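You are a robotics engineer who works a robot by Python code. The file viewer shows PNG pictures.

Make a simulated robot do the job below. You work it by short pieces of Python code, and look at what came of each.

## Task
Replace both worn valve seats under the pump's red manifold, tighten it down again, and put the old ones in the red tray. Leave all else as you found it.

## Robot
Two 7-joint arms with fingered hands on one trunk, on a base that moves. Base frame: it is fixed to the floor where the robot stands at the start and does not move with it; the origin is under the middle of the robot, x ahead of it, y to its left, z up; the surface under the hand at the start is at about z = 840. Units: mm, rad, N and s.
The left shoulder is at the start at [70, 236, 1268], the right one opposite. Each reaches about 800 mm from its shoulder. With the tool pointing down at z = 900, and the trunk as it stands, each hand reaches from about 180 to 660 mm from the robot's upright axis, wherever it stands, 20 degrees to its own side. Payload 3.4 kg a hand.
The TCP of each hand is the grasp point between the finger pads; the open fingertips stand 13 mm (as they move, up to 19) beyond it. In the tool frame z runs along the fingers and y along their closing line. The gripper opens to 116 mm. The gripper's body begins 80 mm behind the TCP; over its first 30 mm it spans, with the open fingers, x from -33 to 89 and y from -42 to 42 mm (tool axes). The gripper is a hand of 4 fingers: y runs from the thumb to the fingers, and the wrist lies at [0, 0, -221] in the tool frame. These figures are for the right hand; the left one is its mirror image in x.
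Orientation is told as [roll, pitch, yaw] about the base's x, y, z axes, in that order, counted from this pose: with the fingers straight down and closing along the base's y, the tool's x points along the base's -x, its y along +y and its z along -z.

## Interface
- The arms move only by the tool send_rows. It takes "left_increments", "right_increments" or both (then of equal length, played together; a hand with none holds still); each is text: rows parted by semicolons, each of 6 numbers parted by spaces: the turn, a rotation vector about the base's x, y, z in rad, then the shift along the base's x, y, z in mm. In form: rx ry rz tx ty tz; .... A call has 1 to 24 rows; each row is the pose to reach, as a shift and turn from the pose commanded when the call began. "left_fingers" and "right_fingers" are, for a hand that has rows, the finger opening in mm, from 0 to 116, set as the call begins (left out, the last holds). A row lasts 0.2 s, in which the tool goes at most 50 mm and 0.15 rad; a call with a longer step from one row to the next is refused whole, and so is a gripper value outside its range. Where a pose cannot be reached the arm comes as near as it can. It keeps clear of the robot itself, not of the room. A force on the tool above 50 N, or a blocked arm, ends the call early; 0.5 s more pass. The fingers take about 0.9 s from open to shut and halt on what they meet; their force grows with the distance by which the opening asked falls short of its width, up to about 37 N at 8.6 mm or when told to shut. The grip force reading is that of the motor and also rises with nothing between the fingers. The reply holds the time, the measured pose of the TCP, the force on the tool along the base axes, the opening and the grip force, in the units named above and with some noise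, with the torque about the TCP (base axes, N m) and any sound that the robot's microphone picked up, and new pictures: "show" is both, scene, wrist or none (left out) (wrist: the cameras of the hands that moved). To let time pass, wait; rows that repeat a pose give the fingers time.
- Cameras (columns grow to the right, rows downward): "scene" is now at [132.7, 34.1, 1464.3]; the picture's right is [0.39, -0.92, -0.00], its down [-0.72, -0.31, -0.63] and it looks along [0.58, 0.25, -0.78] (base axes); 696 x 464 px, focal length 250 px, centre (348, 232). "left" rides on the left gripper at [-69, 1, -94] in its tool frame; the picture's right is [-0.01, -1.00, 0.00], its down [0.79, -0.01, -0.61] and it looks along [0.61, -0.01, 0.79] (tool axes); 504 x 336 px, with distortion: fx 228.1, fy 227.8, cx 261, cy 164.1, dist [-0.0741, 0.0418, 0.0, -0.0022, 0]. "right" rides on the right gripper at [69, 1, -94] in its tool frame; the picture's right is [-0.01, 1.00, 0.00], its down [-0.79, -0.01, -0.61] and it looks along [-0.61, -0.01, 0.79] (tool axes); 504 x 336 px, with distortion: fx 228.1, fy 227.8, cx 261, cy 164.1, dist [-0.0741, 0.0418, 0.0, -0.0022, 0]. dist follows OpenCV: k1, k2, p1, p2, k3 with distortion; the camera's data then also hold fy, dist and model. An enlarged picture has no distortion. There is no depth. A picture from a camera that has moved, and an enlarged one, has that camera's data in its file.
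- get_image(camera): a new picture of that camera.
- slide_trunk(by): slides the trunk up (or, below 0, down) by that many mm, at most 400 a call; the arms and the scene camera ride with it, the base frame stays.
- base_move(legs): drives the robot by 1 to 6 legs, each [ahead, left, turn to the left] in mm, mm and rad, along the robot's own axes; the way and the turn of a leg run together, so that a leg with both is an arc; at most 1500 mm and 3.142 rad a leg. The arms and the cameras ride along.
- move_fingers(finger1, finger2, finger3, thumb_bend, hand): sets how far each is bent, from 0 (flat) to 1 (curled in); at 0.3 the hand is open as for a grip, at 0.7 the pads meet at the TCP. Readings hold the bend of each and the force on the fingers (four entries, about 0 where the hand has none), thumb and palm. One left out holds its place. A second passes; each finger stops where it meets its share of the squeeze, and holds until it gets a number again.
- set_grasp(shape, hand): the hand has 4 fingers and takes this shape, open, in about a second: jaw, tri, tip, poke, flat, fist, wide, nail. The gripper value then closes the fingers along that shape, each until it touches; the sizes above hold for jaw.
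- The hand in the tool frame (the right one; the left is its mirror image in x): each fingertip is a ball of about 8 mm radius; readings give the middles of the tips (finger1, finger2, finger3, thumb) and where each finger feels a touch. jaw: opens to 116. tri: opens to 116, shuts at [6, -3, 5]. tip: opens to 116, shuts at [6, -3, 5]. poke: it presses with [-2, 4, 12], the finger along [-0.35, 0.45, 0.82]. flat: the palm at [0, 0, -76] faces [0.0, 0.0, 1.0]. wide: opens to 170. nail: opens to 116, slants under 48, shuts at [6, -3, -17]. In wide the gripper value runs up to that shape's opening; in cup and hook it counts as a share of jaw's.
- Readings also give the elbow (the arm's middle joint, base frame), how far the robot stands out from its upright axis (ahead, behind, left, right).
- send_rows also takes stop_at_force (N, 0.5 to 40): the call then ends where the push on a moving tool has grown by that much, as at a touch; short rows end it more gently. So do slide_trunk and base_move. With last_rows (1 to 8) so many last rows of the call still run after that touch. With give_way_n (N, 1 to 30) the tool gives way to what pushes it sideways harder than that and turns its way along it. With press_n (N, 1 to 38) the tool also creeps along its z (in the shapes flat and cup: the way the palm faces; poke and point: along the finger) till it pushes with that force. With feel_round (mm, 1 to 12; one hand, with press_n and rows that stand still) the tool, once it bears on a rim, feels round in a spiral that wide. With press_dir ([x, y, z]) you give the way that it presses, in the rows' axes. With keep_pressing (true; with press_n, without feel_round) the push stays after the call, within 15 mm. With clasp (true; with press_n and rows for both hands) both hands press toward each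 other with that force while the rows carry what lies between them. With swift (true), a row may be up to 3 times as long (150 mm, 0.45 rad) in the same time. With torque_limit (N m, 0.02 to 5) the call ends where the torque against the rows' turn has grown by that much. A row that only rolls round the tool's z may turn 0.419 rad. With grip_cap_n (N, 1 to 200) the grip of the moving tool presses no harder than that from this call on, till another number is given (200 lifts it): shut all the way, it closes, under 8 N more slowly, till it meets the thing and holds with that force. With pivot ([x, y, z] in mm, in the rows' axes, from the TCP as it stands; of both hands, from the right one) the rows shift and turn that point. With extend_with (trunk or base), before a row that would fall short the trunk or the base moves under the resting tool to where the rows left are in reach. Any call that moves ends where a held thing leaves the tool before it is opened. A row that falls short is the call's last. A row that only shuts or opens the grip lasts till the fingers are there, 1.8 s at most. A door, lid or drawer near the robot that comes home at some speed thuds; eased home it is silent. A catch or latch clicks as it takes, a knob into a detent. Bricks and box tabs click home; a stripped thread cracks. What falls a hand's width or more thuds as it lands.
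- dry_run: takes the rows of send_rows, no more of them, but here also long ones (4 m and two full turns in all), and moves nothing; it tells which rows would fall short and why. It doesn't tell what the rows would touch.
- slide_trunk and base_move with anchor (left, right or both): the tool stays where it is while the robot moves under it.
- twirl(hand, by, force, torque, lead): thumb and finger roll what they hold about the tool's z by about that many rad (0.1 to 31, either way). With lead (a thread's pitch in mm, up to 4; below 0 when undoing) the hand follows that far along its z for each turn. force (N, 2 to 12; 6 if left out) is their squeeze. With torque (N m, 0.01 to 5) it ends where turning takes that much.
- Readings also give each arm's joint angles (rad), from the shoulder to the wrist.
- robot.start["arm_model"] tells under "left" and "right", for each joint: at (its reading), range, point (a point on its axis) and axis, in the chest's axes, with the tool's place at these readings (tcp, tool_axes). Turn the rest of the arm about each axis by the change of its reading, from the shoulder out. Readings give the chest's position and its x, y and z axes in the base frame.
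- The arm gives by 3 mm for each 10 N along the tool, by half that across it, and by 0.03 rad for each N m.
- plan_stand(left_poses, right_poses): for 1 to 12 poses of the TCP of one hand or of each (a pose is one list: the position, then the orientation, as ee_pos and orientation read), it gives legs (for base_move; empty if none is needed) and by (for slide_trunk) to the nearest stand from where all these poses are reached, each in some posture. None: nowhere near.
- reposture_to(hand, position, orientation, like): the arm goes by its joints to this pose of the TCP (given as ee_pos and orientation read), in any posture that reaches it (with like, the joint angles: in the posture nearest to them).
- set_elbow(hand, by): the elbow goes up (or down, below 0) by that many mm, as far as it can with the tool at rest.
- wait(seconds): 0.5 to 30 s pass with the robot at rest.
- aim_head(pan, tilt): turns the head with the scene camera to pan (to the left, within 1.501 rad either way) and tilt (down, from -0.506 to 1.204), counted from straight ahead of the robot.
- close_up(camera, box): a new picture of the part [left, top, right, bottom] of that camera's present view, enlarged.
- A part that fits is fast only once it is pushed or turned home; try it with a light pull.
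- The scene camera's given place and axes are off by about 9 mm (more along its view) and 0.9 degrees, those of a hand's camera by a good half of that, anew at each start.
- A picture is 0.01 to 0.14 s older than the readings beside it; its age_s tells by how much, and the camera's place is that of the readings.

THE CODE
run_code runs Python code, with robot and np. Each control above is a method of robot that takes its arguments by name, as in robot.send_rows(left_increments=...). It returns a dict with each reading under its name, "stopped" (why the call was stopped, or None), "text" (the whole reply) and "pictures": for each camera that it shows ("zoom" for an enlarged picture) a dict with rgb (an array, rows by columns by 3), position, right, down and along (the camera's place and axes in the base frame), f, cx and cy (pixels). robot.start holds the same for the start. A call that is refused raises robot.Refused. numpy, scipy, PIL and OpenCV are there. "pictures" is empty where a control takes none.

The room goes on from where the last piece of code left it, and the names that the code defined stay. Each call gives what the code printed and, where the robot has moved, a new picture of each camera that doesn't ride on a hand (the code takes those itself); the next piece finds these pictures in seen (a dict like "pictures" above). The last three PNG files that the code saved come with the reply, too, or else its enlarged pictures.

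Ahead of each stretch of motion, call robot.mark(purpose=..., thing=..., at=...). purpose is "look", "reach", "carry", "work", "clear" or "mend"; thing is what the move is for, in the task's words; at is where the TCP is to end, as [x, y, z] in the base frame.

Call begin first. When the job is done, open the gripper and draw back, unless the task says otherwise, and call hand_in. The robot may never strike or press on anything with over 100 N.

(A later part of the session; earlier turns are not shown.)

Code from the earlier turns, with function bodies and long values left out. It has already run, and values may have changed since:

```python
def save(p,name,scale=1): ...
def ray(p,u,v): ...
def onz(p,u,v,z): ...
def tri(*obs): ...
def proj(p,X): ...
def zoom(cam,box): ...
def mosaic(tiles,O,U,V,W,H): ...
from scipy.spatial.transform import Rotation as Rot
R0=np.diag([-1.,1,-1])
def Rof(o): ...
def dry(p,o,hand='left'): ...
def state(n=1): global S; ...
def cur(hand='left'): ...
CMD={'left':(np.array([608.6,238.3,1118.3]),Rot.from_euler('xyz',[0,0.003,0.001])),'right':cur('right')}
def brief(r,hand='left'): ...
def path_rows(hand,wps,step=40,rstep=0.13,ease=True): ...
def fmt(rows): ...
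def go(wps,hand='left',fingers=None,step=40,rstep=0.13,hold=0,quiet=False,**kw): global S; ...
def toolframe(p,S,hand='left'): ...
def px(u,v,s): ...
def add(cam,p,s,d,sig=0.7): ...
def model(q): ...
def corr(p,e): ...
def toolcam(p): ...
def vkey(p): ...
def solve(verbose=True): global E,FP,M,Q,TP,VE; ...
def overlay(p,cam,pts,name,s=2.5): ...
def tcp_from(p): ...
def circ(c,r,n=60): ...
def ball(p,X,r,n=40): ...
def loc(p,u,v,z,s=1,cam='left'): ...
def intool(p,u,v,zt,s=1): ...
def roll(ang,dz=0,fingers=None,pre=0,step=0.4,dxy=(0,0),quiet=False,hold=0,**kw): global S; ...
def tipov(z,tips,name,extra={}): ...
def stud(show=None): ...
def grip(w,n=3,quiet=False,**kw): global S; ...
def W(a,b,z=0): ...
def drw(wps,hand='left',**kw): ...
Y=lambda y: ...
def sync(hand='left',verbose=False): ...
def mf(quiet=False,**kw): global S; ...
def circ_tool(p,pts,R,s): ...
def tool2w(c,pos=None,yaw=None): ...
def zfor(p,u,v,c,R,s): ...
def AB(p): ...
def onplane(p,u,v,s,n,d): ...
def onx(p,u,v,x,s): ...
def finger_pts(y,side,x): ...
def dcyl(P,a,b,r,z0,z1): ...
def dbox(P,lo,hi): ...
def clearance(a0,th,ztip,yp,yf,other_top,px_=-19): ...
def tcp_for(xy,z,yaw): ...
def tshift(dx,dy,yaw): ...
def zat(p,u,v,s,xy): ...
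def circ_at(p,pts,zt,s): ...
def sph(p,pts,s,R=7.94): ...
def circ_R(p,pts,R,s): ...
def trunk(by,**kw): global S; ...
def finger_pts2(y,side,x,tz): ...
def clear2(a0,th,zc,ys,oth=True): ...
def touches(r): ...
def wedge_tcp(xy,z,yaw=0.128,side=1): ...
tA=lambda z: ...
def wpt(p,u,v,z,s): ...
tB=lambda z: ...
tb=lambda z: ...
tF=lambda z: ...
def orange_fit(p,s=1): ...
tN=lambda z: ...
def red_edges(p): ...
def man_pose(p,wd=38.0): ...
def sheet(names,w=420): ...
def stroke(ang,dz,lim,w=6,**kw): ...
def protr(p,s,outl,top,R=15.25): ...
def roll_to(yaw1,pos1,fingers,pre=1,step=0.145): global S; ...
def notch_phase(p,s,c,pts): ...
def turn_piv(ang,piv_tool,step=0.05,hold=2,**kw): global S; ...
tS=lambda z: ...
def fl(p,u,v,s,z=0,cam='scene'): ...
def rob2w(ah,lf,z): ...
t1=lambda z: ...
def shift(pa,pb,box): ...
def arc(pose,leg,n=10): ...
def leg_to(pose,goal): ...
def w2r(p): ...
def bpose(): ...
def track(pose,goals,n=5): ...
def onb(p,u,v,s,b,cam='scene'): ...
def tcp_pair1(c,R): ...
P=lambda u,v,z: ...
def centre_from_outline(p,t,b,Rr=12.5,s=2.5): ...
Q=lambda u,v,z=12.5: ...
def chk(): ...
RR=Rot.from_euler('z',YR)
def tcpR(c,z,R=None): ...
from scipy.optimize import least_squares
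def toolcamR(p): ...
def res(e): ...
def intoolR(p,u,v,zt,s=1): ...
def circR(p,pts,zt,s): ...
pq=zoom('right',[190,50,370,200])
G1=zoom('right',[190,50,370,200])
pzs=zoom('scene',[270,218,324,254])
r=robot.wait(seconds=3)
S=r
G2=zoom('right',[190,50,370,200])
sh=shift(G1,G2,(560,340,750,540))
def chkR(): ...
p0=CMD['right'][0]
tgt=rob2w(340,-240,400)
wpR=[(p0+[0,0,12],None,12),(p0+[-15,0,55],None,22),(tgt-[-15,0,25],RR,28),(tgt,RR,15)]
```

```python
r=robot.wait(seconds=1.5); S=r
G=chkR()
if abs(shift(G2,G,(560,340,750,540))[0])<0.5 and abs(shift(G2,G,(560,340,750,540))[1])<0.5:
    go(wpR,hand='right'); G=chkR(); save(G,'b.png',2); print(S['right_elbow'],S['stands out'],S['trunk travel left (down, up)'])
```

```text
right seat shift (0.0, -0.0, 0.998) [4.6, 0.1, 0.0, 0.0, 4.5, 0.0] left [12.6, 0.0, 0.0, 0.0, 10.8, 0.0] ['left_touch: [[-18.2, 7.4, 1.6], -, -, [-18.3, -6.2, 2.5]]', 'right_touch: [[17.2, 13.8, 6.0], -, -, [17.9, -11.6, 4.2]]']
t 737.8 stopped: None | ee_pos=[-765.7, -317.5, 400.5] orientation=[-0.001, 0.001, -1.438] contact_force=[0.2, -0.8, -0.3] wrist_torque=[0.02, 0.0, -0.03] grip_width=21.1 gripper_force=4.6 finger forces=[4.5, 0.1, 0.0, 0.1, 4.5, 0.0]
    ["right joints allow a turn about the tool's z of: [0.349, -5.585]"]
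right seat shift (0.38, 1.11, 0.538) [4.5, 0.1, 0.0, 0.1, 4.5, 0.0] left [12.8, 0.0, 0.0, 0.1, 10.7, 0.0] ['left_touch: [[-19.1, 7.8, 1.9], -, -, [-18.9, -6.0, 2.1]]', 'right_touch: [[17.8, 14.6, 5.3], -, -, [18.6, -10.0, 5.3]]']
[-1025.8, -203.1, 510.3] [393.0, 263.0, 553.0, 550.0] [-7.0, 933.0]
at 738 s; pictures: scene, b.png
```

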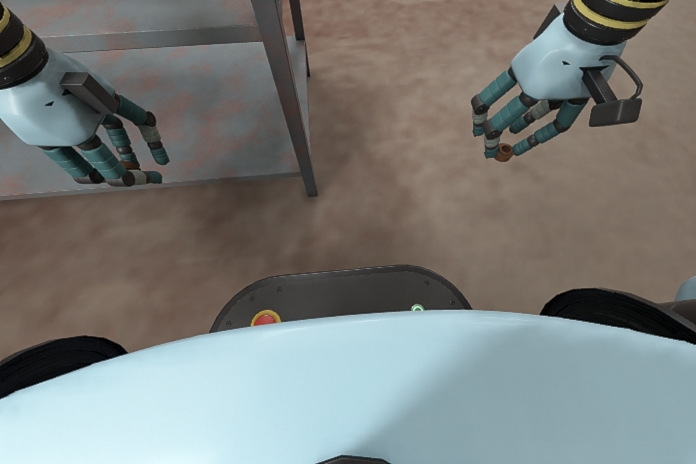

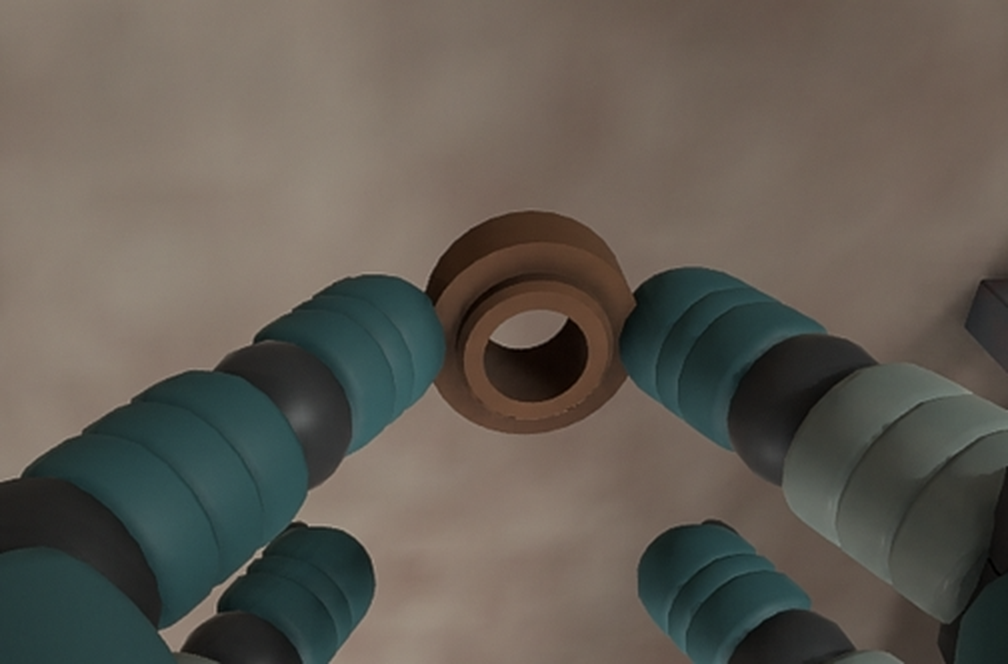

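```python
G2=G
robot.mark(purpose='carry',thing='both worn valve seats',at=[float(x) for x in CMD['left'][0]+[0,0,800]])
r=trunk(400); print(S['right_finger forces'])
if not r['stopped'] and S['right_finger forces'][0]>2: r=trunk(400)
G=chkR(); save(G,'b.png',1.5)
r=robot.aim_head(pan=-0.1,tilt=0.8); S=r
p=r['pictures']['scene']; save(p,'a.png',2)
```

```text
t 743.7 stopped: None | ee_pos=[-291.1, -249.3, 795.6] orientation=[-0.001, -0.001, 0.029] contact_force=[-0.1, 0.6, -0.5] wrist_torque=[0.0, 0.01, 0.0] grip_width=1.3 gripper_force=11.7 finger forces=[13.0, 0.0, 0.0, 0.0, 10.7, 0.1]
    [-407.0, 533.0] [-574.5, 53.5, 900.2] [-72.7, -70.8, 900.1] [-0.1, -0.2, 0.0]
[4.3, 0.1, 0.0, 0.1, 4.4, 0.0]
t 749.6 stopped: None | ee_pos=[-291.0, -251.0, 1196.5] orientation=[-0.001, -0.001, 0.029] contact_force=[0.5, -0.4, 0.5] wrist_torque=[0.01, -0.02, 0.0] grip_width=1.3 gripper_force=11.9 finger forces=[12.9, 0.0, 0.0, 0.1, 10.9, 0.0]
    [-807.0, 133.0] [-575.4, 49.9, 1298.9] [-68.0, -70.5, 1300.0] [0.9, 0.8, -0.2]
right seat shift (0.02, 0.06, 0.945) [4.4, 0.0, 0.0, 0.0, 4.4, 0.1] left [12.9, 0.0, 0.0, 0.1, 10.9, 0.0] ['left_touch: [[-18.9, 7.1, 2.1], -, -, [-19.8, -5.6, 2.1]]', 'right_touch: [[18.1, 13.6, 6.3], -, -, [18.6, -9.8, 5.8]]']
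at 751 s; pictures: scene, b.png, a.png
```

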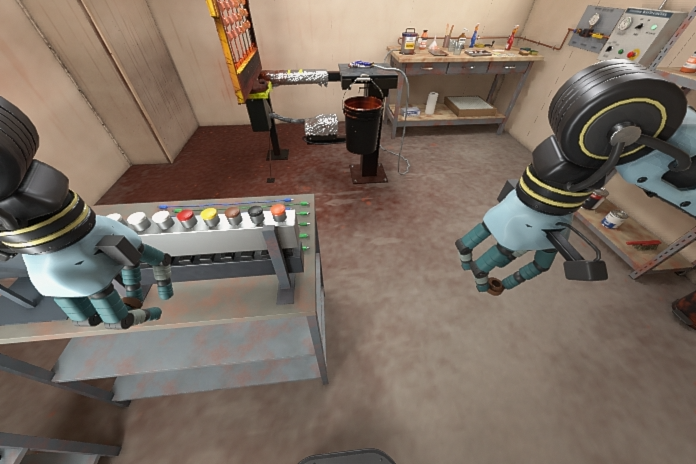

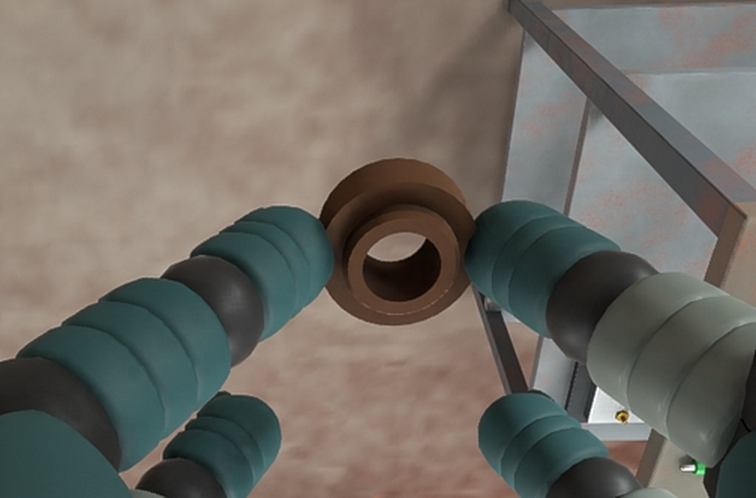

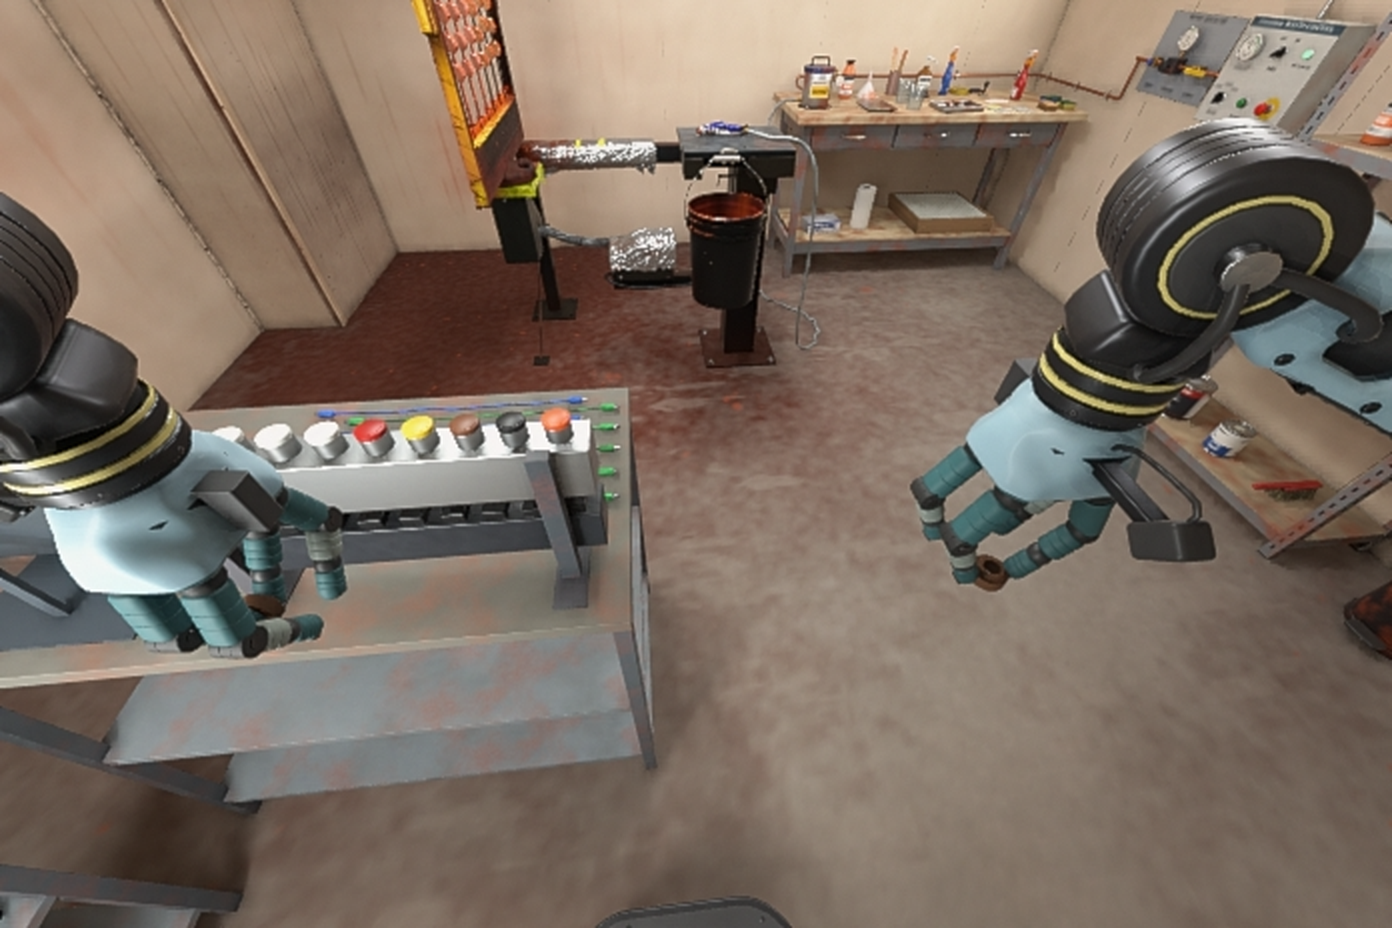

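```python
for n,u,v,z in [('b2 near',631,628,830),('b2 far',628,388,830),('b2 leg',651,767,0),('mach',705,366,0),('mach',776,364,0),('small foot',541,362,0),('post',555,318,0),('corner',345,325,0),('wall',265,328,0),('wall',185,408,0),('far',398,252,0),('cable',805,347,0),('shelf',1265,555,0),('bin',1345,615,0)]:
    print(n,fl(p,u,v,2,z))
for b in (-2300,-2100,-1900,-1700,-1500):
    print(b,[onb(p,u,v,2,b) for (u,v) in [(480,205),(430,30),(520,262),(720,305)]])
for z in (1100,1150): print(z,fl(p,557,420,2,z))
```

```text
b2 near [-511. -360.  830.]
b2 far [-502. -923.  830.]
b2 leg [-492. -384.    0.]
mach [ -815. -2198.     0.]
mach [-1188. -2188.     0.]
small foot [   37. -2300.     0.]
post [   14. -2752.     0.]
corner [ 1199. -2761.     0.]
wall [ 1634. -2761.    -0.]
wall [ 1639. -2045.     0.]
far [ 1226. -3768.     0.]
cable [-1378. -2336.     0.]
shelf [-2709.  -868.     0.]
bin [-2766.  -629.     0.]
-2300 [array([  122., -2300.,   769.]), array([  124., -2300.,  1316.]), array([   18., -2300.,   528.]), array([ -894., -2300.,   285.])]
-2100 [array([   61., -2100.,   833.]), array([   63., -2100.,  1332.]), array([  -34., -2100.,   614.]), array([ -866., -2100.,   392.])]
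-1900 [array([ 1.00e+00, -1.90e+03,  8.98e+02]), array([    2., -1900.,  1348.]), array([  -85., -1900.,   699.]), array([ -837., -1900.,   498.])]
-1700 [array([  -60., -1700.,   962.]), array([  -59., -1700.,  1364.]), array([ -137., -1700.,   784.]), array([ -809., -1700.,   605.])]
-1500 [array([ -121., -1500.,  1026.]), array([ -120., -1500.,  1381.]), array([ -189., -1500.,   870.]), array([ -781., -1500.,   712.])]
1100 [-444. -502. 1100.]
1150 [-460. -442. 1150.]
at 751 s; pictures: none, as the robot has not moved
```

```python
def base_outline(r=60,n=8):
    pts=[]
    for cx,cy,a0 in [(215-r,225-r,0),(-263+r,225-r,90),(-263+r,-225+r,180),(215-r,-225+r,270)]:
        for t in np.radians(np.linspace(a0,a0+90,n)): pts.append((cx+r*np.cos(t),cy+r*np.sin(t)))
    pts=np.array(pts); out=[]
    for i in range(len(pts)):
        a,b=pts[i],pts[(i+1)%len(pts)]; m=max(1,int(np.linalg.norm(b-a)/15)); out+=[a+(b-a)*k/m for k in range(m)]
    return np.array(out)
BO=base_outline()
OBS={'bench2':(-515,530,-930,-345),'bench1':(420,1600,-215,500),'plate':(-1360,-990,105,470),'wallL':(-3000,1600,485,900),'wallF':(1580,2000,-3000,500),'mach':(-1400,200,-3000,-1950)}
HIGH={'rack':(-490,530,-600,-400),'wallL':OBS['wallL'],'wallF':OBS['wallF'],'mach':OBS['mach']}
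def dbox(P,b): 
    return np.hypot(np.maximum(np.maximum(b[0]-P[:,0],P[:,0]-b[1]),0),np.maximum(np.maximum(b[2]-P[:,1],P[:,1]-b[3]),0)).min()
def route(pose,goals):
    legs=[]; hands=np.array([w2r(S['left_ee_pos']),w2r(S['right_ee_pos'])]); elb=np.array([w2r(S['left_elbow']),w2r(S['right_elbow'])])
    for g in goals:
        l=leg_to(pose,g); legs.append([round(l[0],1),round(l[1],1),round(l[2],3)]); mb={};mh={};me={}
        for (x,y,h) in arc(pose,l,30):
            Rm=np.array([[np.cos(h),-np.sin(h)],[np.sin(h),np.cos(h)]])
            for k,b in OBS.items(): mb[k]=min(mb.get(k,1e9),dbox(BO@Rm.T+[x,y],b))
            for k,b in HIGH.items():
                mh[k]=min(mh.get(k,1e9),dbox(hands@Rm.T+[x,y],b)-90); me[k]=min(me.get(k,1e9),dbox(elb@Rm.T+[x,y],b)-80)
        f=lambda m:{k:int(v) for k,v in m.items() if v<200}
        print(g,legs[-1],'base',f(mb),'hands',f(mh),'elbows',f(me)); pose=g
    return legs
print(bpose())
legs=route(bpose(),[(-745,-100,-2.05),(-900,-560,-1.65),(-890,-900,-1.4)])
legs2=route((-890,-900,-1.4),[(-470,-1310,0),(560,-1310,0)])
```

```text
(np.float64(-561.4), np.float64(124.7), -1.568)
(-745, -100, -2.05) [264.2, -126.6, -0.482] base {'bench2': 56, 'plate': 87, 'wallL': 103} hands {'rack': -78} elbows {'rack': -80}
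(-900, -560, -1.65) [488.2, -22.4, 0.4] base {'bench2': 90, 'plate': 68} hands {'rack': 110} elbows {'rack': -80}
(-890, -900, -1.4) [341.0, -5.6, 0.25] base {'bench2': 139} hands {} elbows {'rack': 112}
(-470, -1310, 0) [636.0, -46.7, 1.4] base {'bench2': 121} hands {} elbows {'rack': 145, 'mach': 64}
(560, -1310, 0) [1030.0, 0.0, 0.0] base {'bench2': 155} hands {} elbows {'rack': 145, 'mach': 77}
at 751 s; pictures: none, as the robot has not moved
```

```python
legs=route(bpose(),[(-750,-85,-2.15),(-905,-520,-1.7),(-890,-900,-1.4)])
robot.mark(purpose='carry',thing='both worn valve seats, round the second bench to the red tray',at=[float(x) for x in W(-600,-1200,1266)])
r=trunk(70)
r=robot.aim_head(pan=0.45,tilt=0.7); S=r
r=robot.base_move(legs=legs); S=r; brief(r); print(bpose())
G=chkR(); save(G,'b.png',1.5)
p=r['pictures']['scene']; save(p,'a.png',2)
```

```text
(-750, -85, -2.15) [258.3, -122.9, -0.582] base {'bench2': 68, 'plate': 79, 'wallL': 103} hands {'rack': -67} elbows {'rack': -80}
(-905, -520, -1.7) [465.7, 5.5, 0.45] base {'bench2': 106, 'plate': 65} hands {'rack': 155} elbows {'rack': -80}
(-890, -900, -1.4) [381.7, 7.1, 0.3] base {'bench2': 139} hands {} elbows {'rack': 96}
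t 752.5 stopped: None | ee_pos=[-290.4, -250.3, 1265.9] orientation=[-0.001, -0.001, 0.029] contact_force=[0.5, -0.1, 0.6] wrist_torque=[-0.03, -0.03, -0.01] grip_width=1.3 gripper_force=11.8 finger forces=[12.8, 0.0, 0.0, 0.1, 10.8, 0.1]
    [-877.0, 63.0] [-575.3, 49.2, 1368.8] [-71.4, -71.7, 1368.5] [0.2, 0.0, -0.5]
t 761.1 stopped: None | ee_pos=[-424.4, -1256.2, 1265.6] orientation=[0.0, 0.001, 0.208] contact_force=[0.1, 0.1, 0.3] wrist_torque=[0.01, 0.01, -0.02] grip_width=1.3 gripper_force=11.7 finger forces=[12.1, 0.0, 0.1, 0.0, 10.9, 0.0]
(np.float64(-881.3), np.float64(-901.8), -1.392)
right seat shift (-0.23, 0.12, 0.808) [4.4, 0.0, 0.1, 0.0, 4.3, 0.0] left [12.1, 0.0, 0.1, 0.0, 10.9, 0.0] ['left_touch: [[-19.2, 6.7, 1.9], -, -, [-19.7, -5.7, 1.7]]', 'right_touch: [[17.8, 13.6, 6.4], -, -, [19.3, -9.9, 5.1]]']
at 761 s; pictures: scene, b.png, a.png
```

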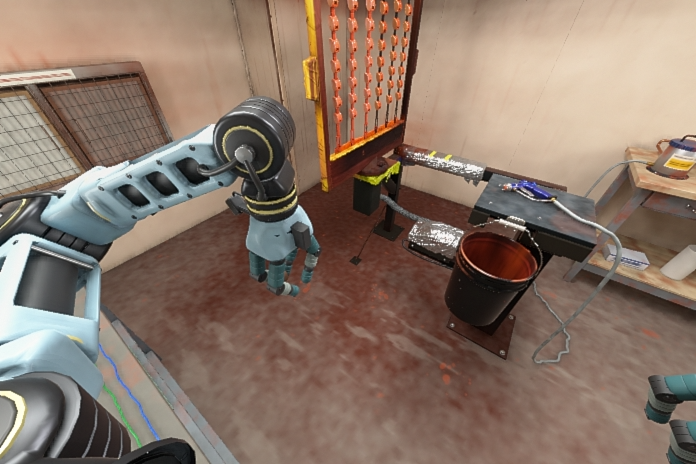

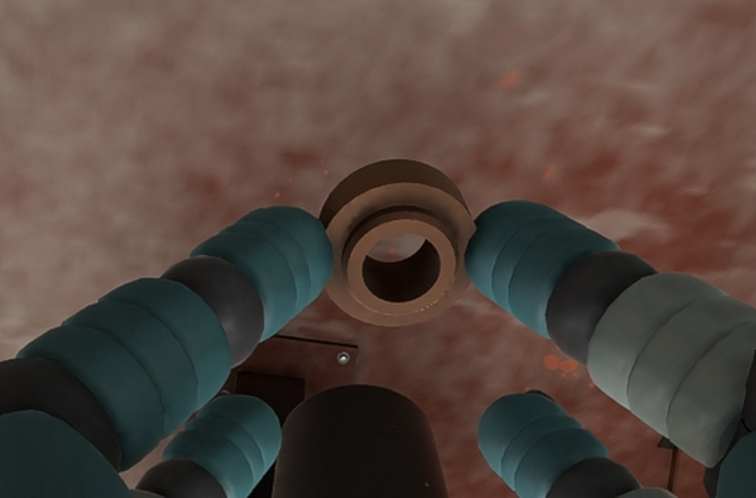

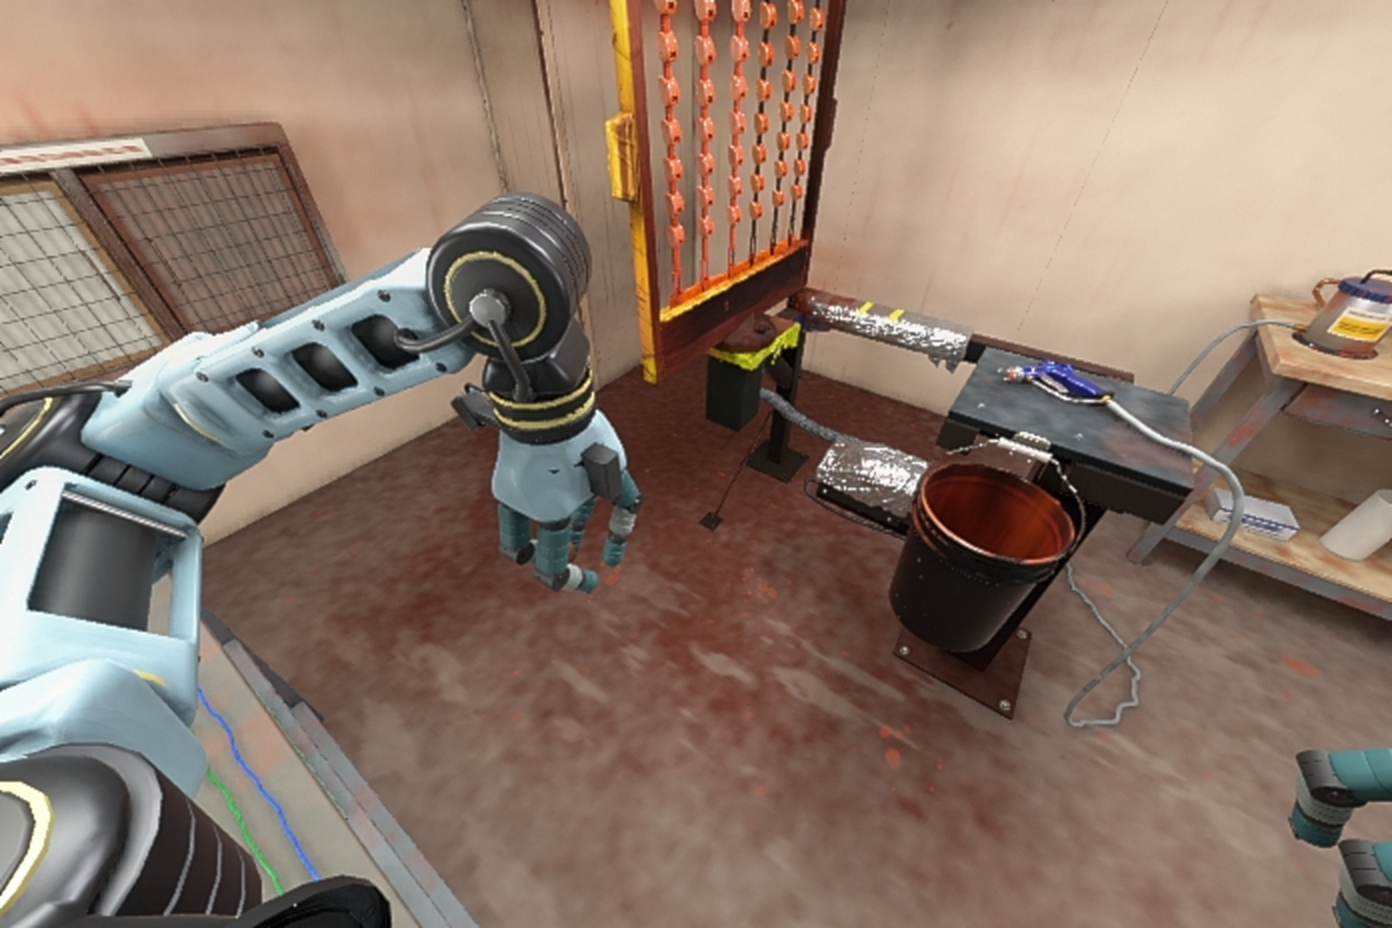

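```python
for b in (-2100,-2000,-1900,-1800,-1700):
    print(b,[onb(p,u,v,2,b) for (u,v) in [(650,380),(607,125),(985,560)]])
print(fl(p,710,521,2,0),fl(p,895,652,2,0),fl(p,1012,715,2,0), fl(p,205,610,2,830), fl(p,325,720,2,0), fl(p,200,545,2,0),fl(p,450,420,2,0))
```

```text
-2100 [array([  169., -2100.,   739.]), array([  261., -2100.,  1428.]), array([ -907., -2100.,   615.])]
-2000 [array([   77., -2000.,   818.]), array([  161., -2000.,  1443.]), array([ -898., -2000.,   706.])]
-1900 [array([  -15., -1900.,   897.]), array([   60., -1900.,  1457.]), array([ -889., -1900.,   797.])]
-1800 [array([ -107., -1800.,   976.]), array([  -41., -1800.,  1471.]), array([ -880., -1800.,   887.])]
-1700 [array([ -199., -1700.,  1055.]), array([ -141., -1700.,  1485.]), array([ -870., -1700.,   978.])]
[   39. -2286.     0.] [ -821. -2168.     0.] [-1185. -2179.     0.] [ 164. -934.  830.] [ 489. -903.    0.] [1626. -916.    0.] [ 1618. -2045.     0.]
at 761 s; pictures: none, as the robot has not moved
```

```python
OBS['mach']=(-1400,200,-3000,-2150); HIGH['mach']=(-60,120,-2800,-1880); HIGH['bucket']=(-1300,-700,-2500,-1900); del HIGH['rack']
OBS['wallF']=(1610,2000,-3000,500); HIGH['wallF']=(1540,2000,-3000,500)
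legs=route(bpose(),[(-540,-1320,0.05),(0,-1310,0.3),(760,-1320,0.45),(1000,-1000,0.45)])
```

```text
(-540, -1320, 0.05) [575.9, -126.0, 1.442] base {'bench2': 130} hands {} elbows {'bucket': 42}
(0, -1310, 0.3) [534.9, -84.4, 0.25] base {'bench2': 116} hands {} elbows {'mach': 19}
(760, -1320, 0.45) [704.2, -287.9, 0.15] base {'bench2': 118} hands {} elbows {}
(1000, -1000, 0.45) [355.3, 183.8, 0.0] base {'bench2': 118} hands {'wallF': 37} elbows {'wallF': 79}
at 761 s; pictures: none, as the robot has not moved
```

```python
HIGH.pop('bucket',None)
legs=route(bpose(),[(-560,-1320,0.4),(0,-1300,0.55),(740,-1330,0.55),(980,-1020,0.55)])
```

```text
(-560, -1320, 0.4) [552.6, -246.6, 1.792] base {'bench2': 117} hands {} elbows {'mach': 154}
(0, -1300, 0.55) [507.6, -238.5, 0.15] base {'bench2': 88} hands {} elbows {'mach': 118}
(740, -1330, 0.55) [615.2, -412.4, 0.0] base {'bench2': 89} hands {} elbows {}
(980, -1020, 0.55) [366.6, 138.8, 0.0] base {'bench2': 124} hands {'wallF': 52} elbows {'wallF': 66}
at 761 s; pictures: none, as the robot has not moved
```

```python
legs=route(bpose(),[(-560,-1320,0.4),(0,-1300,0.55),(740,-1330,0.55),(950,-1060,0.55)])
robot.mark(purpose='carry',thing='both worn valve seats, round the second bench to the red tray',at=[float(x) for x in W(1110,-680,1266)])
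r=robot.aim_head(pan=0.35,tilt=0.85); S=r
r=robot.base_move(legs=legs); S=r; brief(r); print(bpose())
G=chkR(); save(G,'b.png',1.5)
p=r['pictures']['scene']; save(p,'a.png',2)
```

```text
(-560, -1320, 0.4) [552.6, -246.6, 1.792] base {'bench2': 117} hands {} elbows {'mach': 154}
(0, -1300, 0.55) [507.6, -238.5, 0.15] base {'bench2': 88} hands {} elbows {'mach': 118}
(740, -1330, 0.55) [615.2, -412.4, 0.0] base {'bench2': 89} hands {} elbows {}
(950, -1060, 0.55) [320.2, 120.4, 0.0] base {'bench2': 125} hands {'wallF': 82} elbows {'wallF': 96}
t 776.2 stopped: None | ee_pos=[1137.7, -482.8, 1266.3] orientation=[0.0, 0.0, 2.184] contact_force=[-0.4, -0.2, 0.2] wrist_torque=[-0.01, -0.03, 0.02] grip_width=1.0 gripper_force=11.1 finger forces=[10.6, 0.1, 0.1, 0.1, 10.9, 0.1]
    ['cut short: leg 1']
(np.float64(919.1), np.float64(-1012.0), 0.585)
right seat shift (-0.61, 1.21, 0.767) [4.2, 0.0, 0.0, 0.0, 4.2, 0.1] left [10.6, 0.1, 0.1, 0.1, 10.9, 0.1] ['left_touch: [[-19.1, 6.6, 0.6], -, -, [-18.9, -6.1, 2.9]]', 'right_touch: [[18.4, 13.6, 6.3], -, -, [19.0, -11.3, 5.7]]']
at 776 s; pictures: scene, b.png, a.png
```

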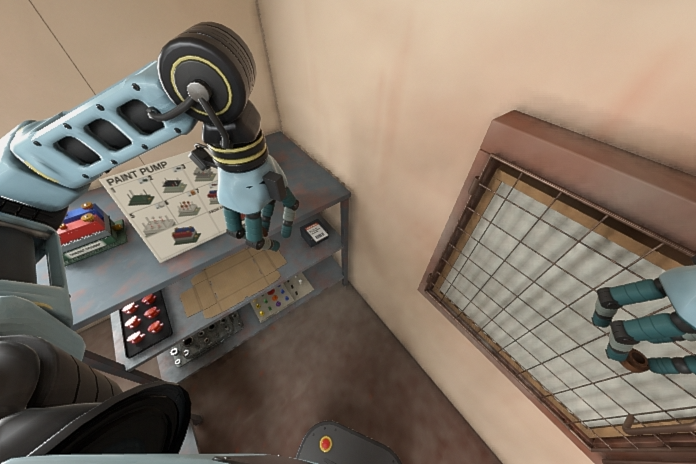

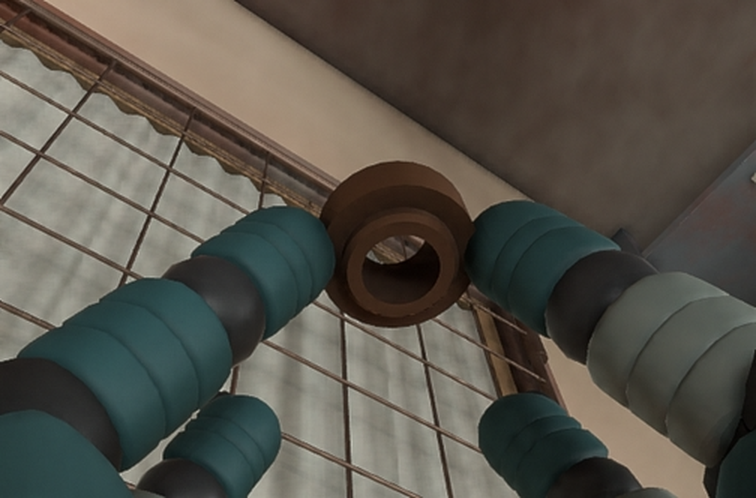

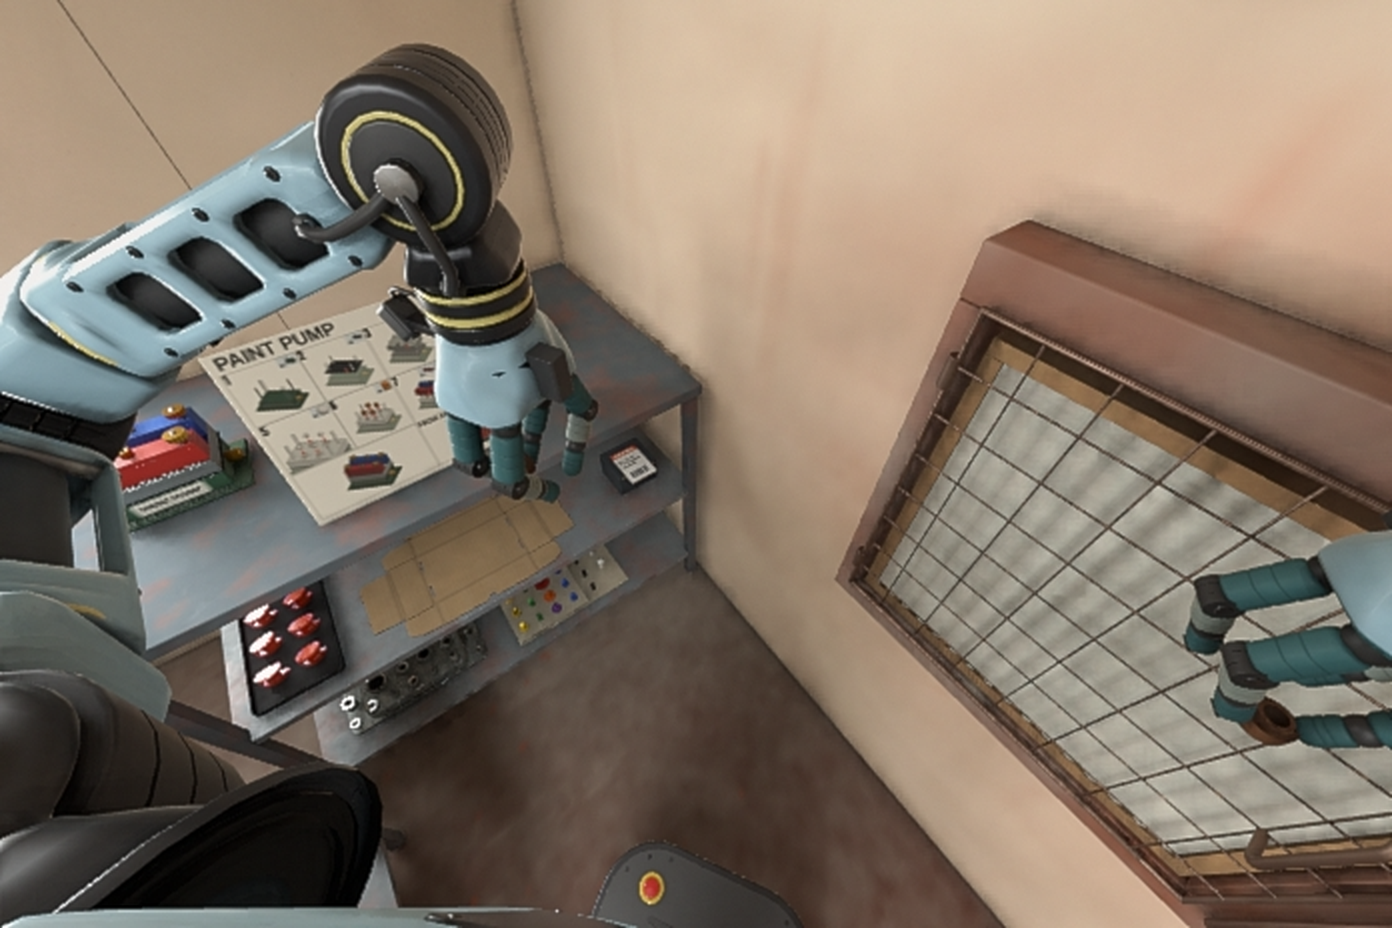

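```python
print(r['text'])
for n,u,v,z in [('b1 corner',703,388,842),('b1 far',565,262,842),('b1 edge',150,655,842),('leg',692,572,0),('wall',1000,925,0),('card',322,525,842),('shelf',255,740,500),('shelf',335,760,150)]:
    print(n,fl(p,u,v,2,z))
def ona(p,u,v,s,a,cam='scene'):
    o,d=ray(corr(p,E[cam]),*px(u,v,s)); ob=AB(o); db=AB(d*1000)/1000
    return (ob+db*(a-ob[0])/db[0]).round(0)
print(ona(p,1030,221,2,1620))
for a in (1560,1540,1520,1500): print(a,ona(p,985,240,2,a),ona(p,837,580,2,a),ona(p,1255,850,2,a-50))
for b in (-60,-37,-10): print(b,onb(p,198,355,2,b))
```

```text
clock: 776.2
left_ee_pos: [1137.7, -482.8, 1266.3]
left_orientation: [0.0, 0.0, 2.184]
left_contact_force: [-0.4, -0.2, 0.2]
left_wrist_torque: [-0.01, -0.03, 0.02]
left_grip_width: 1.0
left_gripper_force: 11.1
left_shape: fingers
left_bend: [0.7, 0.67, 0.64, 0.7]
left_finger forces: [10.6, 0.1, 0.1, 0.1, 10.9, 0.1]
left_fingertips: [[-18.9, 8.4, 3.6], [19.2, 11.9, 4.1], [19.1, -16.0, 3.7], [-19.1, -7.9, 4.5]]
left_touch: [[-19.1, 6.6, 0.6], -, -, [-18.9, -6.1, 2.9]]
left_joint angles: [1.445, 1.201, -0.986, 2.29, -1.286, 1.948, 1.026]
left_elbow: [869.3, -396.9, 1372.2]
right_ee_pos: [1457.6, -840.6, 1270.3]
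right_orientation: [-0.001, 0.001, 0.716]
right_contact_force: [-0.2, 0.5, 0.0]
right_wrist_torque: [0.01, -0.05, 0.02]
right_grip_width: 20.9
right_gripper_force: 4.5
right_shape: fingers
right_bend: [0.62, 0.57, 0.58, 0.65]
right_finger forces: [4.2, 0.0, 0.0, 0.0, 4.2, 0.1]
right_fingertips: [[19.4, 19.7, 5.6], [-19.5, 25.4, 5.0], [-18.5, -26.1, 5.8], [18.8, -15.2, 5.3]]
right_touch: [[18.4, 13.6, 6.3], -, -, [19.0, -11.3, 5.7]]
right_joint angles: [1.58, 1.196, -1.122, 2.264, -1.269, 1.913, 2.691]
right_elbow: [1501.9, -1123.5, 1380.3]
trunk travel left (down, up): [-875.0, 65.0]
robot x, y, heading: [1042.5, -884.3, 0.715]
stands out: [395.0, 263.0, 553.0, 550.0]
chest position: [1041.9, -883.9, 1368.5]
chest axes: [[0.755, 0.6557, -0.0032], [-0.6557, 0.755, -0.0004], [0.0022, 0.0024, 1.0]]
head pan, tilt: [0.349, 0.85]
cut short: leg 1
b1 corner [1539. -213.  842.]
b1 far [1548.  500.  842.]
b1 edge [ 541. -230.  842.]
leg [1526. -186.    0.]
wall [ 1573. -1345.     0.]
card [ 782. -126.  842.]
shelf [ 478. -224.  500.]
shelf [ 457. -166.  150.]
[1620. -673. 1342.]
1560 [1560. -663. 1333.] [1560. -664.  619.] [ 1510. -1209.   919.]
1540 [1540. -672. 1342.] [1540. -673.  654.] [ 1490. -1197.   945.]
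1520 [1520. -681. 1350.] [1520. -682.  689.] [ 1470. -1185.   971.]
1500 [1500. -690. 1359.] [1500. -691.  723.] [ 1450. -1173.   997.]
-60 [ 797.  -60. 1153.]
-37 [ 791.  -37. 1142.]
-10 [ 785.  -10. 1129.]
at 776 s; pictures: none, as the robot has not moved
```

```python
OBS['wallF']=(1555,2000,-3000,500); OBS['bench1']=(420,1600,-190,500); HIGH['wallF']=(1555,2000,-3000,500); HIGH['filter']=(1485,2000,-2000,-660)
legs=route(bpose(),[(1010,-458,0.05)])
TR=W(1230,218,861)
print(TR, robot.plan_stand(left_poses=[[*map(float,TR),0,0,0.13+1.5]]))
am=robot.start['arm_model']['left']; print(am if len(str(am))<2500 else str(am)[:2500])
```

```text
(1010, -458, 0.05) [262.4, 503.9, -0.535] base {'bench2': 66, 'bench1': 35} hands {'wallF': 101, 'filter': 31} elbows {'wallF': 138, 'filter': 68}
[1191.36088618  375.61048825  861.        ] {'stopped': None, 'text': 'legs: [[450.0, 300.0, 0.0], [0.0, 0.0, -0.262]]\nby: -300.0', 'legs': [[450.0, 300.0, 0.0], [0.0, 0.0, -0.262]], 'by': -300.0, 'pictures': {}}
{'at': [1.72805, 0.50545, -1.61495, 0.95888, -1.47777, 1.67342, -1.11422], 'range': [[-1.15192, 2.96706], [-0.40143, 2.56563], [-2.56563, 2.56563], [0.03491, 2.51327], [-2.86234, 2.86234], [-2.00713, 2.00713], [-3.00197, 3.00197]], 'point': [[65.4, 168.2, 0.5], [65.4, 235.1, 0.5], [136.2, 274.8, 12.0], [315.5, 342.5, 39.9], [414.5, 325.7, 53.1], [598.7, 235.5, 75.4], [599.1, 235.5, 20.4]], 'axis': [[0.0, -1.0, -0.0008], [-0.1601, -0.0008, 0.9871], [-0.8636, -0.4842, -0.1405], [0.1389, 0.0394, -0.9895], [-0.8928, 0.4374, -0.1079], [0.4396, 0.8982, 0.0036], [-0.0064, -0.0009, 1.0]], 'slides': [False, False, False, False, False, False, False], 'tcp': [600.1, 235.7, -146.0], 'tool_axes': [[-1.0, -0.0014, -0.0064], [-0.0014, 1.0, 0.0009], [0.0064, 0.0009, -1.0]]}
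at 776 s; pictures: scene
```

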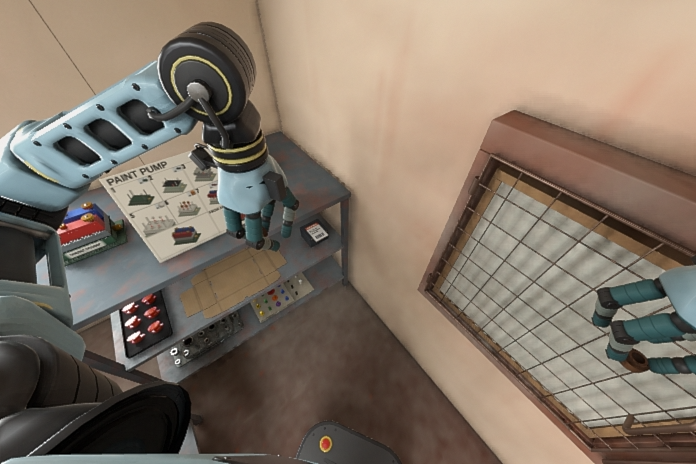

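```python
AM=robot.start['arm_model']
def fk(hand,q):
    m=AM[hand]; Rm=np.eye(3); t=np.zeros(3); P=[]
    for i in range(7):
        pt=np.array(m['point'][i]); ax=np.array(m['axis'][i]); ax=ax/np.linalg.norm(ax)
        P.append(Rm@pt+t)
        Ri=Rot.from_rotvec(ax*(q[i]-m['at'][i])).as_matrix()
        t=Rm@(pt-Ri@pt)+t; Rm=Rm@Ri
    return Rm@np.array(m['tcp'])+t, Rm@np.array(m['tool_axes']).T, np.array(P)
Cx=np.array(S['chest axes']).T; Cp=np.array(S['chest position'])
for h in ('left','right'):
    t_,R_,P_=fk(h,S[h+'_joint angles']); print(Cx@t_+Cp,S[h+'_ee_pos'],Cx@P_[3]+Cp,S[h+'_elbow'],np.abs(Cx@R_-Rof(S[h+'_orientation'])).max())
def ik(hand,q0,tp,tR,elbow_w=0.0):
    lo,hi=np.array(AM[hand]['range']).T
    def f(q):
        t_,R_,P_=fk(hand,q)
        return np.r_[(t_-tp),200*Rot.from_matrix(R_@tR.T).as_rotvec(),0.5*(q-q0),elbow_w*(400-P_[3][2])]
    s=least_squares(f,np.clip(q0,lo+0.03,hi-0.03),bounds=(lo+0.02,hi-0.02)); return s.x,np.linalg.norm(s.fun[:3])
def try_stand(hand,st,cz,tcpb,yawb,pitch=0,ew=0.002):
    Rz=Rot.from_euler('z',st[2]).as_matrix(); c=np.array([st[0],st[1],cz])
    tR=Rz.T@(Rot.from_euler('z',yawb)*Rot.from_euler('y',pitch)).as_matrix()@R0
    q=np.array(S[hand+'_joint angles']); t0,R_0,_=fk(hand,q)
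    way=[Rz.T@(np.array([tcpb[0],tcpb[1],1240])-c),Rz.T@(np.array(tcpb)-c)]
    dv=Rot.from_matrix(tR@R_0.T).as_rotvec()
    for k in range(1,9): q,e=ik(hand,q,t0+(way[0]-t0)*k/8,Rot.from_rotvec(dv*k/8).as_matrix()@R_0,ew)
    for k in range(1,7): q,e=ik(hand,q,way[0]+(way[1]-way[0])*k/6,tR,ew)
    _,_,P_=fk(hand,q); Pb=P_@Rz.T+c
    seg=np.vstack([np.linspace(Pb[1],Pb[3],30),np.linspace(Pb[3],Pb[5],30)])
    print(hand,st,cz,'err',round(e,1),q.round(2),'elbow',Pb[3].round(0),'wrist',Pb[5].round(0),'to ridge',np.hypot(seg[:,1]+37,seg[:,2]-1140).min().round(0))
for st in [(1010,-458,0.05),(1020,-490,0.3)]:
    for cz in (1369,1400):
        try_stand('left',st,cz,(1225,218,862),1.2)
for st in [(1200,-458,3.1),(1150,-490,2.85),(1250,-458,3.1)]:
    try_stand('right',st,1369,(1225,218,862),1.9)
```

```text
[1134.37689849 -484.69878619 1267.25167533] [1137.7, -482.8, 1266.3] [ 867.72567189 -397.40606957 1369.36538135] [869.3, -396.9, 1372.2] 0.001798315709586664
[1453.87866192 -842.86803709 1271.49169015] [1457.6, -840.6, 1270.3] [ 1501.03155856 -1123.63270549  1382.08232536] [1501.9, -1123.5, 1380.3] 0.006995670075982029
left (1010, -458, 0.05) 1369 err 0.0 [ 0.    1.3  -0.72  0.87 -1.3   0.85 -1.12] elbow [1073.   39. 1277.] wrist [1225.  218. 1083.] to ridge 149.0
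left (1010, -458, 0.05) 1400 err 0.0 [ 0.17  1.16 -0.85  0.66 -1.29  0.85 -1.22] elbow [1092.   24. 1277.] wrist [1225.  218. 1083.] to ridge 141.0
left (1020, -490, 0.3) 1369 err 2.7 [ 0.93  0.8  -2.04  0.2  -0.67  0.97 -1.44] elbow [1112.  -28. 1235.] wrist [1223.  213. 1085.] to ridge 85.0
left (1020, -490, 0.3) 1400 err 11.4 [ 0.86  0.77 -2.03  0.2  -0.65  0.88 -1.44] elbow [1109.  -35. 1253.] wrist [1216.  199. 1089.] to ridge 94.0
right (1200, -458, 3.1) 1369 err 0.0 [ 0.63  1.52 -2.48  1.05  0.55  0.54  0.76] elbow [1156.   54. 1331.] wrist [1225.  218. 1083.] to ridge 181.0
right (1150, -490, 2.85) 1369 err 0.0 [ 0.06  1.46 -1.38  0.87 -0.45  0.64  1.3 ] elbow [1224.   16. 1312.] wrist [1225.  218. 1083.] to ridge 153.0
right (1250, -458, 3.1) 1369 err 0.0 [ 0.52  1.57 -2.14  1.1   0.09  0.48  1.12] elbow [1207.   55. 1340.] wrist [1225.  218. 1083.] to ridge 185.0
at 776 s; pictures: none, as the robot has not moved
```

```python
robot.mark(purpose='carry',thing='worn valve seats, to the red tray',at=[float(x) for x in W(1333,-201,1266)])
r=robot.aim_head(pan=1.15,tilt=0.75); S=r
r=robot.base_move(legs=legs); S=r; brief(r); print(bpose())
G=chkR()
p=r['pictures']['scene']; save(p,'a.png',2)
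pl=robot.get_image(camera='left')['pictures']['left']; save(pl,'b.png',2)
for h in ('left','right'): CMD[h]=cur(h); sync(h)
```

```text
t 785.4 stopped: stopped in leg 1: the robot was blocked (the scanner: something stands in the base's way); the commanded pose is now the measured one | ee_pos=[1345.7, -33.3, 1266.7] orientation=[-0.001, -0.002, 1.653] contact_force=[-0.4, -0.3, 0.0] wrist_torque=[-0.02, 0.01, -0.01] grip_width=0.9 gripper_force=10.3 finger forces=[10.6, 0.0, 0.0, 0.1, 10.9, 0.0]
    ['stops so far: 1', "stopped in leg 1: the robot was blocked (the scanner: something stands in the base's way); the commanded pose is now the measured one"]
(np.float64(1003.8), np.float64(-466.1), 0.05199999999999999)
right seat shift (-0.77, 1.9, 0.73) [4.2, 0.1, 0.0, 0.1, 4.3, 0.0] left [10.6, 0.0, 0.0, 0.1, 10.9, 0.0] ['left_touch: [[-18.5, 7.1, 0.2], -, -, [-18.7, -5.7, 3.0]]', 'right_touch: [[18.8, 13.6, 6.5], -, -, [18.6, -10.8, 4.2]]']
at 785 s; pictures: scene, a.png, b.png
```

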